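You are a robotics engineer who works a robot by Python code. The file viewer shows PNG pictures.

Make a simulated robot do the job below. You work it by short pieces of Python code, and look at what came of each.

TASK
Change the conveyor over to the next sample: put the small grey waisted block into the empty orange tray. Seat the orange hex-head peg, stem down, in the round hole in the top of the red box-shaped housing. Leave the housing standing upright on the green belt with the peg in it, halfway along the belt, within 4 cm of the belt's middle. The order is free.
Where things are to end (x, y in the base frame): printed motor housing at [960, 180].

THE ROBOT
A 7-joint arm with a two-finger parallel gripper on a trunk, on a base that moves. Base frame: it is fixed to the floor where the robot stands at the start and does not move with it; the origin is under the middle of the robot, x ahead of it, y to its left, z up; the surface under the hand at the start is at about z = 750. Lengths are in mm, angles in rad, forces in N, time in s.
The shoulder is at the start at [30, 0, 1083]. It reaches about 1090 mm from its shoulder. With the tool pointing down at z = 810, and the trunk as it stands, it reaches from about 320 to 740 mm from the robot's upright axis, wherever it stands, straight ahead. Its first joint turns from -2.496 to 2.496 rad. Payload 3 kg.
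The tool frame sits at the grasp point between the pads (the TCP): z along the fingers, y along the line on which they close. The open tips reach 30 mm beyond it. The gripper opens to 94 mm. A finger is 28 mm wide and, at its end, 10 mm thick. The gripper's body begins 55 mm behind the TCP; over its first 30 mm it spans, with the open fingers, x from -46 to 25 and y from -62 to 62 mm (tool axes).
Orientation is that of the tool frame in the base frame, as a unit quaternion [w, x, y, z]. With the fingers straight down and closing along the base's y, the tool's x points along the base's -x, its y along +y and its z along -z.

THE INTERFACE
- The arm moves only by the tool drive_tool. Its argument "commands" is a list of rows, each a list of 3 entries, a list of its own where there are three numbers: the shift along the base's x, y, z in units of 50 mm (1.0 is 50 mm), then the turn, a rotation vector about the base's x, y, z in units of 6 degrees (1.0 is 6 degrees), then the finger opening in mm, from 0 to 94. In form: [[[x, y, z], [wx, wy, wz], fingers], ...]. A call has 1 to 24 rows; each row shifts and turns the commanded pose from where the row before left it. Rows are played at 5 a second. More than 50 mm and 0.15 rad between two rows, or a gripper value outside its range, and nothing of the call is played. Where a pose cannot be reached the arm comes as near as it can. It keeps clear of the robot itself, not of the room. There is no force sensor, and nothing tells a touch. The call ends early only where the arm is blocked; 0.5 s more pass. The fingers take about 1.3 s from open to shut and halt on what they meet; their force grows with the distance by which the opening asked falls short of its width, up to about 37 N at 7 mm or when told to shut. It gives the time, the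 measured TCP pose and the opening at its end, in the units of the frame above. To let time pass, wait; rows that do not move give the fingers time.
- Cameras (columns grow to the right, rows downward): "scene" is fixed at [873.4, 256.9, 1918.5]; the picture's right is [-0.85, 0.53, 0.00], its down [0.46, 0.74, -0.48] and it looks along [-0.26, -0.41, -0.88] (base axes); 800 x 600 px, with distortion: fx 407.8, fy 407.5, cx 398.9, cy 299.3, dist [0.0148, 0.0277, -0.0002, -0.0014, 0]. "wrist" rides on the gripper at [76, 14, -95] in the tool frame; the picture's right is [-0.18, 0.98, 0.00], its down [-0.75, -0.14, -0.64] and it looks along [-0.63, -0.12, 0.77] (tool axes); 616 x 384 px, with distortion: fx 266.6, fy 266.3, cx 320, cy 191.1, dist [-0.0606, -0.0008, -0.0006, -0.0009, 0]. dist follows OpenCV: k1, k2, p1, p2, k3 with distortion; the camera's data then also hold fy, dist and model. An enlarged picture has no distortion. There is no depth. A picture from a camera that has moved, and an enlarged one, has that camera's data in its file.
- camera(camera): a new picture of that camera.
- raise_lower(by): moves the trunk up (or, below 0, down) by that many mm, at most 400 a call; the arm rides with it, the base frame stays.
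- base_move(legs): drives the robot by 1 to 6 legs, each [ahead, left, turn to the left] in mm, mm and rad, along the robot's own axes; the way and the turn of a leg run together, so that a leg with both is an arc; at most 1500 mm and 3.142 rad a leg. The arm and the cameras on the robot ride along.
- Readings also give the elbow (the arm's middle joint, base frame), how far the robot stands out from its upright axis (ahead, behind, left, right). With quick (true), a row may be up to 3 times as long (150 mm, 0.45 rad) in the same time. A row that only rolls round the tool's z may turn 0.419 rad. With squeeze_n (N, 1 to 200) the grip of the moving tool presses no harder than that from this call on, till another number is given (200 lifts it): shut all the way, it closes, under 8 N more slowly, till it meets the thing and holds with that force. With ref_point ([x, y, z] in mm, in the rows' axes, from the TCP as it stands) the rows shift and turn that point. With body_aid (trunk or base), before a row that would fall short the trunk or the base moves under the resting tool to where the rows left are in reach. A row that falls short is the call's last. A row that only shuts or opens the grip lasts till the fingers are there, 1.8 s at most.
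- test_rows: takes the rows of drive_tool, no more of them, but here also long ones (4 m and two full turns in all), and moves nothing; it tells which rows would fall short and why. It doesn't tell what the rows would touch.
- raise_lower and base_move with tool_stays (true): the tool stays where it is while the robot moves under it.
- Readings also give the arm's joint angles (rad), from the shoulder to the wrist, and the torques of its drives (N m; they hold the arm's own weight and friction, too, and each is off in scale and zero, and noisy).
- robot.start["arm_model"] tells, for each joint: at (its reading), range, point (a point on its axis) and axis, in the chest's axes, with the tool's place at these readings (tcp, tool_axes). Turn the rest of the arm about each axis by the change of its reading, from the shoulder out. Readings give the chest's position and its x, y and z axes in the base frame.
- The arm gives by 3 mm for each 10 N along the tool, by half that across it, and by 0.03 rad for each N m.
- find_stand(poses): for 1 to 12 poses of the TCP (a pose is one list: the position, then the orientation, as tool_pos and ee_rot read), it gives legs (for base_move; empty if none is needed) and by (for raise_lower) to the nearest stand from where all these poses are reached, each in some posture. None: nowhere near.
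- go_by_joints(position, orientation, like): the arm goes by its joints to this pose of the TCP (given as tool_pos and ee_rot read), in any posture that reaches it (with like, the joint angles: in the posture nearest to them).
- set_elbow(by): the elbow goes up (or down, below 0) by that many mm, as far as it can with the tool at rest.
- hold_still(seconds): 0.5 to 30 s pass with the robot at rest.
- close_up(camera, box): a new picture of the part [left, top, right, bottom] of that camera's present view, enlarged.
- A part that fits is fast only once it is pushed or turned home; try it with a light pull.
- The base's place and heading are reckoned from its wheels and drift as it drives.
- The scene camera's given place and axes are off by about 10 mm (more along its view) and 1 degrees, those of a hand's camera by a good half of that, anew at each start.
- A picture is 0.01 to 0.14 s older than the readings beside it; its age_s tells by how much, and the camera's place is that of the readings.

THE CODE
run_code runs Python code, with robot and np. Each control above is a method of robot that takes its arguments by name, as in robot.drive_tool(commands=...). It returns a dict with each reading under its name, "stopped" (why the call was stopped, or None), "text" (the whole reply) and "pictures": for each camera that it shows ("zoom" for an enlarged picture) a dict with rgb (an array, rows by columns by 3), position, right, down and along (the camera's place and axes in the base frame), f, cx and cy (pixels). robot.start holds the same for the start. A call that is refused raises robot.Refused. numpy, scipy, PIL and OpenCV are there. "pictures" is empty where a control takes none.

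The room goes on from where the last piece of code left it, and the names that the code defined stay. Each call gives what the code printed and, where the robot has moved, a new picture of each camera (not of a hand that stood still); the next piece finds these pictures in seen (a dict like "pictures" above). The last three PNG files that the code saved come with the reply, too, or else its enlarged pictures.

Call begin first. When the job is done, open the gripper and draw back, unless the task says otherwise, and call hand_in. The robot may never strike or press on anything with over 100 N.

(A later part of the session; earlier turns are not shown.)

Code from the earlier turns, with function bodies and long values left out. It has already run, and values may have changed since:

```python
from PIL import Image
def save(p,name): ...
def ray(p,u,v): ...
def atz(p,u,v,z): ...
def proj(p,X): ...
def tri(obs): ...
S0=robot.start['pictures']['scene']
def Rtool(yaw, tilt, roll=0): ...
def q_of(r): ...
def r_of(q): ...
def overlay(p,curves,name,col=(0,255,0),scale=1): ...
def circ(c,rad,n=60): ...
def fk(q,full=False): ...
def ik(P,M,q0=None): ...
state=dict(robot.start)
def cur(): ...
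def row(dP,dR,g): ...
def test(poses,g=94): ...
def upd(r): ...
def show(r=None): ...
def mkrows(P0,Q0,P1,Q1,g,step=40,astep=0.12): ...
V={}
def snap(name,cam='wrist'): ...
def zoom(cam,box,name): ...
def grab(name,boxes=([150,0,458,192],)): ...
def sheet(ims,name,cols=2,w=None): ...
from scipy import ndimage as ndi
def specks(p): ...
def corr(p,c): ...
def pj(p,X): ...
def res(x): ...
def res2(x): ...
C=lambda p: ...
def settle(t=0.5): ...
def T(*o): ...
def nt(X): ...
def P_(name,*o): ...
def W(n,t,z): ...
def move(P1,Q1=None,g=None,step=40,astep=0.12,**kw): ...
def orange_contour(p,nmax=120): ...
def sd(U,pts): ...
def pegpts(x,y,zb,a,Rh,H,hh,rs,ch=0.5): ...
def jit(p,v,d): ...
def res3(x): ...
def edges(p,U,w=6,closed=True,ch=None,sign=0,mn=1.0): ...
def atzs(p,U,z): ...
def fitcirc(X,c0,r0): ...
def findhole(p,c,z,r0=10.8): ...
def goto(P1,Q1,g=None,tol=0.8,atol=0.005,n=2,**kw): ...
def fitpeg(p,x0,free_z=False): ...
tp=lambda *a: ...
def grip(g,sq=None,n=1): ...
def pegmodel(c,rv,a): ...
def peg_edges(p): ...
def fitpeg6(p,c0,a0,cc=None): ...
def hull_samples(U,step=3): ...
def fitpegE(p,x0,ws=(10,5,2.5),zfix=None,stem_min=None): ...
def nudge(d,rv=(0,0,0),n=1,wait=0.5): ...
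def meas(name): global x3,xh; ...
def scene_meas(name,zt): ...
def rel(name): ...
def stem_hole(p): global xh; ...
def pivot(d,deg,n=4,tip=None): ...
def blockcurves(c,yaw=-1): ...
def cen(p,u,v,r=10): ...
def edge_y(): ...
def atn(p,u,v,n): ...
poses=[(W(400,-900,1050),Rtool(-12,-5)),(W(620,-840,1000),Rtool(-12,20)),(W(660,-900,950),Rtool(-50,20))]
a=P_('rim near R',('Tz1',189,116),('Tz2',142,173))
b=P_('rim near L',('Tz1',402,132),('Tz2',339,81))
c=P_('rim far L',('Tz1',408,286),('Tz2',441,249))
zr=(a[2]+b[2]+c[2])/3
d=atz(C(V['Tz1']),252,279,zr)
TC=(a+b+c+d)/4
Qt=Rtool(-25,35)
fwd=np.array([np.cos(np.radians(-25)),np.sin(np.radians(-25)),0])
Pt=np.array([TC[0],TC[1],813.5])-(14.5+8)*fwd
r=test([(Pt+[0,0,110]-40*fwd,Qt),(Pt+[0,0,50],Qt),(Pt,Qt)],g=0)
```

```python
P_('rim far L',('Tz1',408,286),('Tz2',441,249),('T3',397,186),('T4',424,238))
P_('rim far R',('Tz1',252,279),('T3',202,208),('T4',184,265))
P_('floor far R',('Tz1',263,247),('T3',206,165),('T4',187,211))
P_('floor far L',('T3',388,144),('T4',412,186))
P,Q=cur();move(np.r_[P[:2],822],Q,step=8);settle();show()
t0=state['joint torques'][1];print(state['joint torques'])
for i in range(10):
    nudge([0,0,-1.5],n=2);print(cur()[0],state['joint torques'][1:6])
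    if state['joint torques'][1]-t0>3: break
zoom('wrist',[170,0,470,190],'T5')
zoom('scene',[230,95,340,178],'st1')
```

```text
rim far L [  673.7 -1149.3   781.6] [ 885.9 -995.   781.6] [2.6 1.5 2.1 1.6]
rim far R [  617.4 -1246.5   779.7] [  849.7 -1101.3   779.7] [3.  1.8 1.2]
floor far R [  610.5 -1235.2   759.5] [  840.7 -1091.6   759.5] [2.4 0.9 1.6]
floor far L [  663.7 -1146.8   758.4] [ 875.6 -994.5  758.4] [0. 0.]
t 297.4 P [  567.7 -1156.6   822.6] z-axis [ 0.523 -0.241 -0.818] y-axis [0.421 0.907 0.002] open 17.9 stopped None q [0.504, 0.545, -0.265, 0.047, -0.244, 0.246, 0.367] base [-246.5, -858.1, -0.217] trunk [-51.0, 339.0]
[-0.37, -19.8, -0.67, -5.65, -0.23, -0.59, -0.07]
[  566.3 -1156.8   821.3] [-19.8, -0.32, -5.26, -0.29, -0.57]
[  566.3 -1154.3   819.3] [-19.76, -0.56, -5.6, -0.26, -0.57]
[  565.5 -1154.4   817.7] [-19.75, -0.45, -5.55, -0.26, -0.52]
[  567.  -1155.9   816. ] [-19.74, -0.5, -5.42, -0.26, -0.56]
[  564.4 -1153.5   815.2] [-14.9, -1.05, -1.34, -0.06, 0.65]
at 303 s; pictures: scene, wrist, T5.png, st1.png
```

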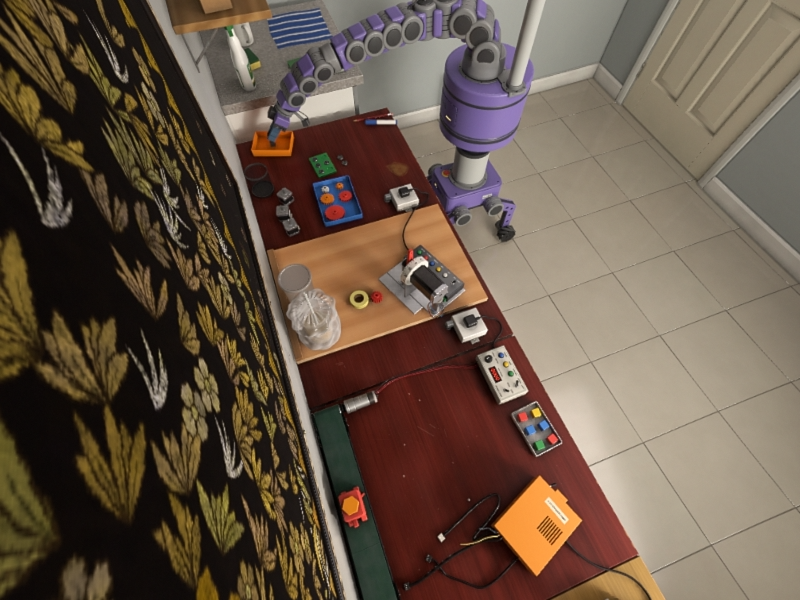

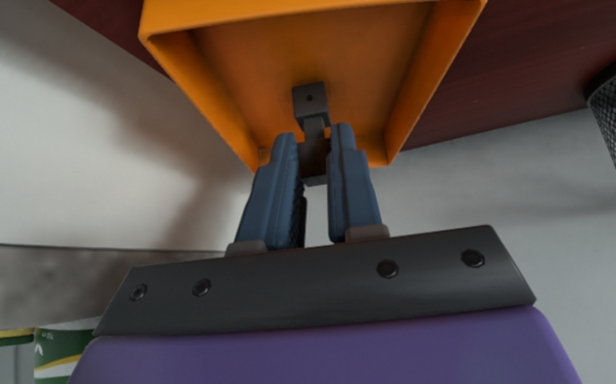

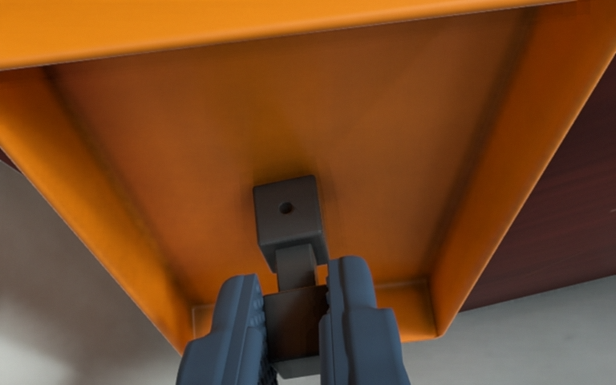

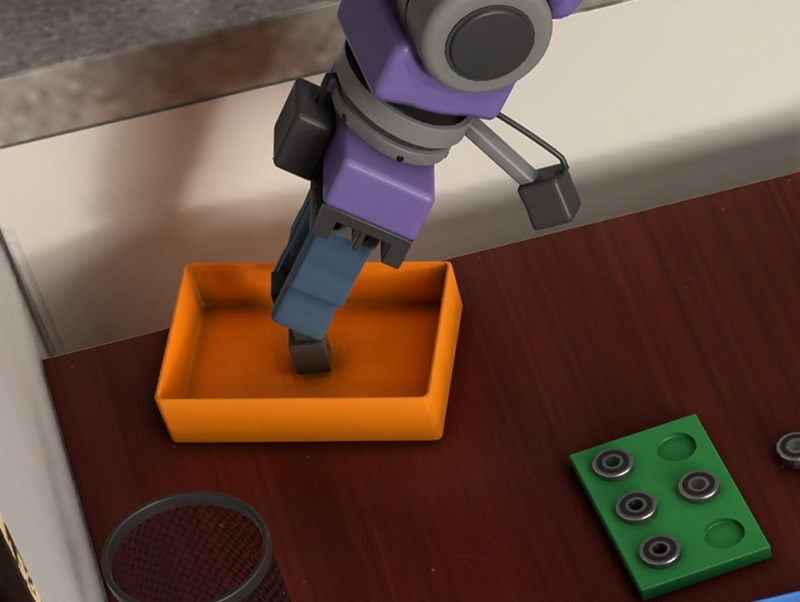

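```python
nudge([0,0,0.8]);print(state['joint torques'])
grip(22,None,2);grip(30,None,1);grip(48,None,1);settle();show()
zoom('wrist',[170,0,470,190],'T6')
P,Q=cur()
move(P-15*fwd+[0,0,45],Q,step=12);move(P-110*fwd+[0,0,120],Rtool(-22,25),g=94,step=25);settle();show()
zoom('wrist',[170,0,470,190],'T7')
ps=zoom('scene',[230,95,340,178],'st2')
b=atz(ps,300,441,751);hs=np.arange(20,50,0.5);print('rim height',hs[np.argmin([abs(pj(ps,b+[0,0,h])[1]-398) for h in hs])])
```

```text
[-0.24, -19.68, -0.41, -5.37, -0.3, -0.61, 0.03]
t 306.6 P [  566.2 -1155.1   815.5] z-axis [ 0.52  -0.237 -0.82 ] y-axis [0.422 0.907 0.006] open 48.0 stopped None q [0.501, 0.548, -0.262, 0.047, -0.248, 0.244, 0.368] base [-246.5, -858.1, -0.217] trunk [-51.0, 339.0]
t 310.8 P [  467.9 -1110.4   935.9] z-axis [ 0.391 -0.165 -0.905] y-axis [ 0.376  0.927 -0.007] open 94.2 stopped None q [0.7, 0.339, -0.435, 0.187, 0.374, 0.267, 0.138] base [-246.5, -858.1, -0.217] trunk [-42.0, 348.0]
rim height 30.0
at 311 s; pictures: scene, wrist, T6.png, T7.png, st2.png
```

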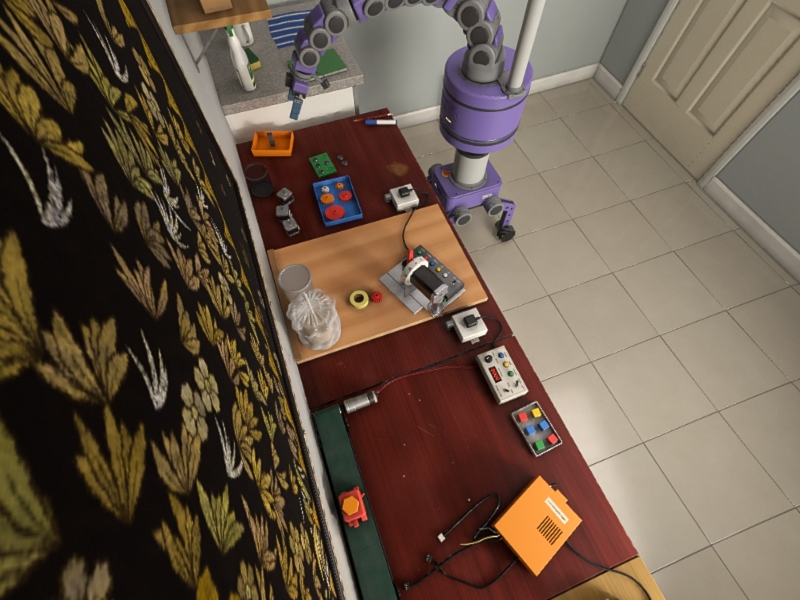

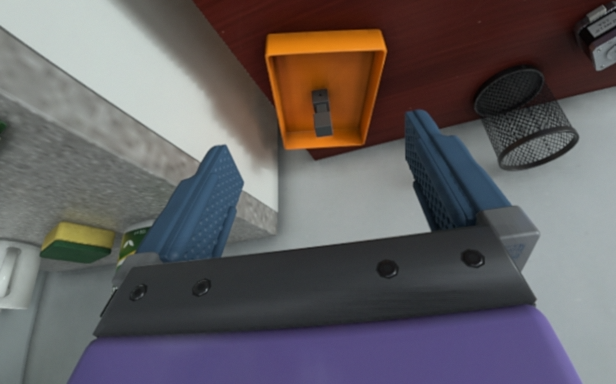

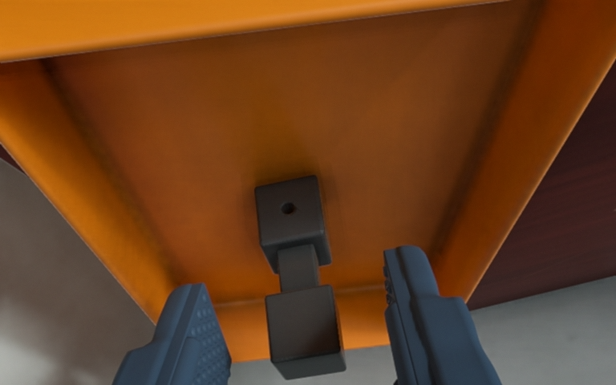

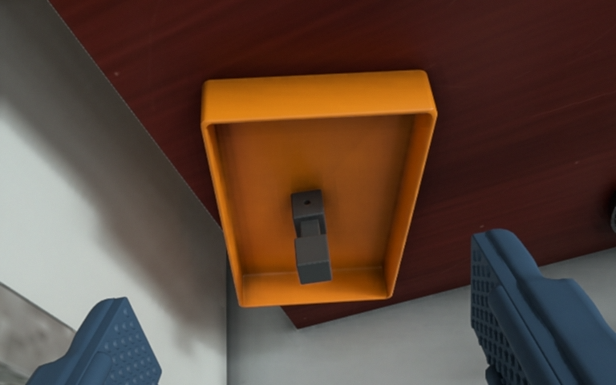

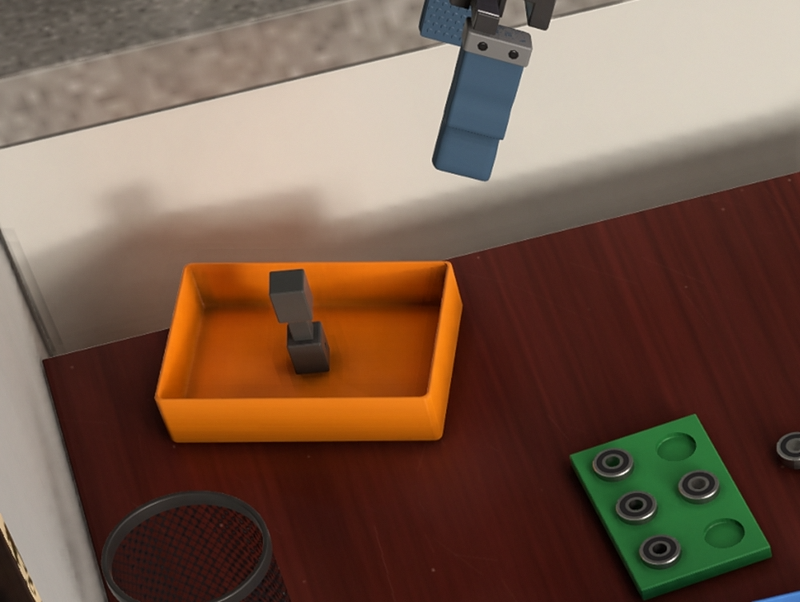

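```python
move(W(520,-880,1080),Rtool(-12,10));settle(3);show()
S1=robot.camera(camera='scene')['pictures']['scene']
a=np.asarray(S0['rgb']).astype(float);b=np.asarray(S1['rgb']).astype(float)
d=np.clip(ndi.gaussian_filter(np.abs(a-b).max(2),0.8)*3,0,255);Image.fromarray(d.astype(np.uint8)).save('a.png')
zoom('scene',[290,330,590,600],'f1');p=zoom('scene',[300,465,400,545],'f2')
print('housing',atz(p,402,307,880.5)[:2]+[12.8,14.9],'change',np.abs(np.asarray(p['rgb'])[230:430,330:480].astype(float)-np.asarray(V['sm5']['rgb'])[230:430,330:480]).mean())
```

```text
t 316.2 P [ 338.5 -962.9 1076.5] z-axis [ 0.168 -0.036 -0.985] y-axis [0.211 0.977 0.   ] open 94.2 stopped None q [0.557, 0.126, -0.469, 0.286, 0.897, 0.429, -0.225] base [-246.5, -858.1, -0.217] trunk [-42.0, 348.0]
housing [958.676 180.58 ] change 10.248555555555555
at 316 s; pictures: scene, wrist, a.png, f1.png, f2.png
```

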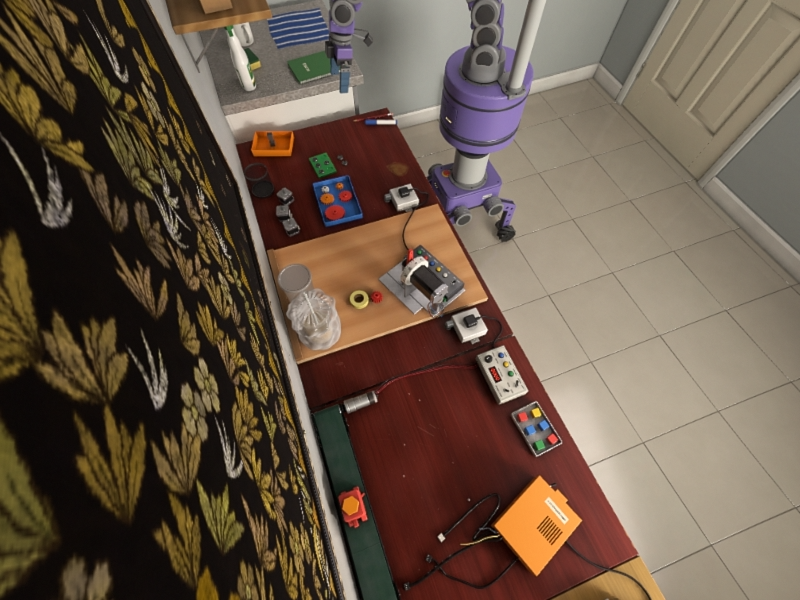

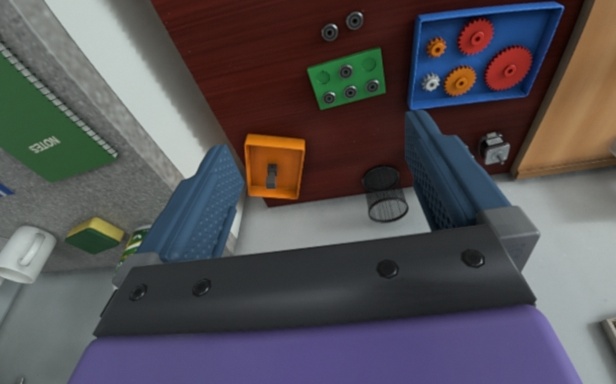

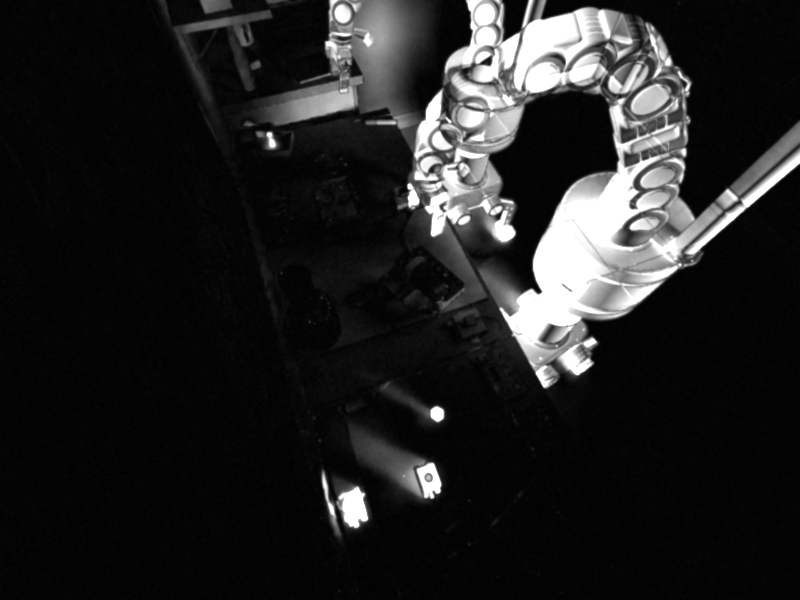

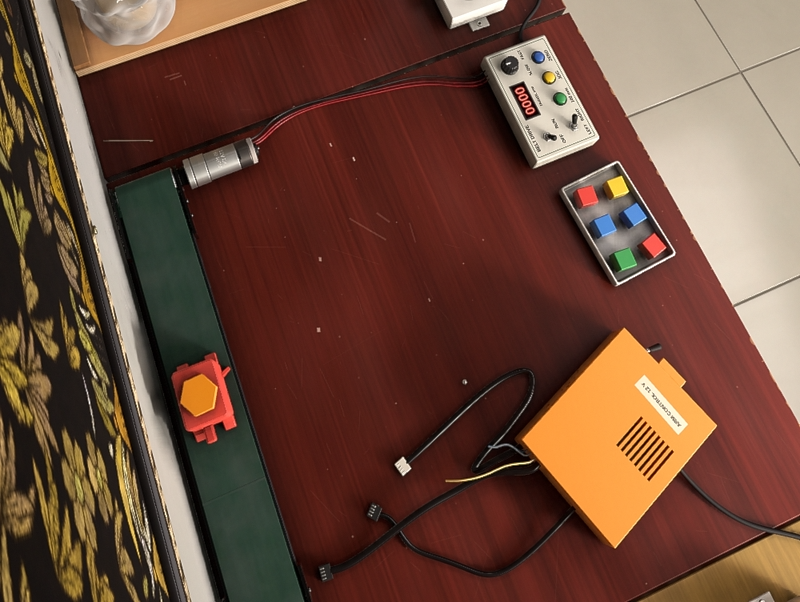

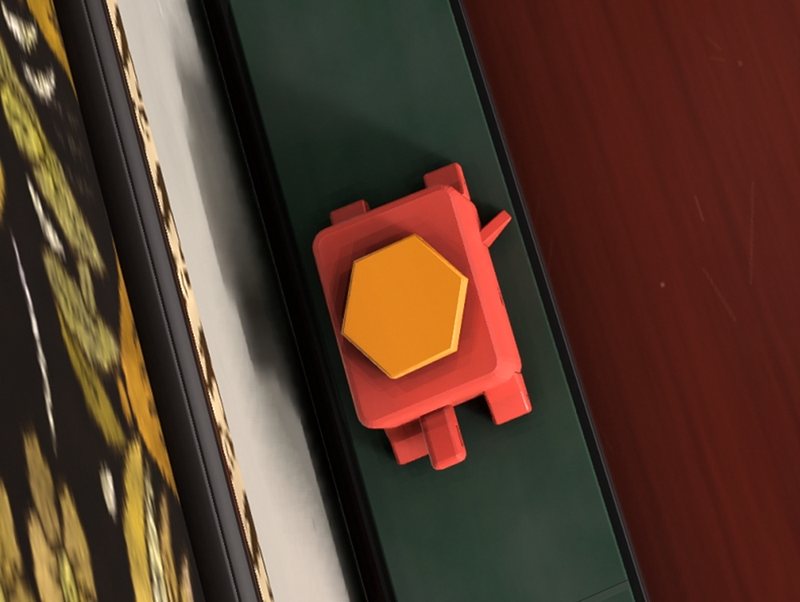

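Request:
hand_in()

```text
Handed in.
```

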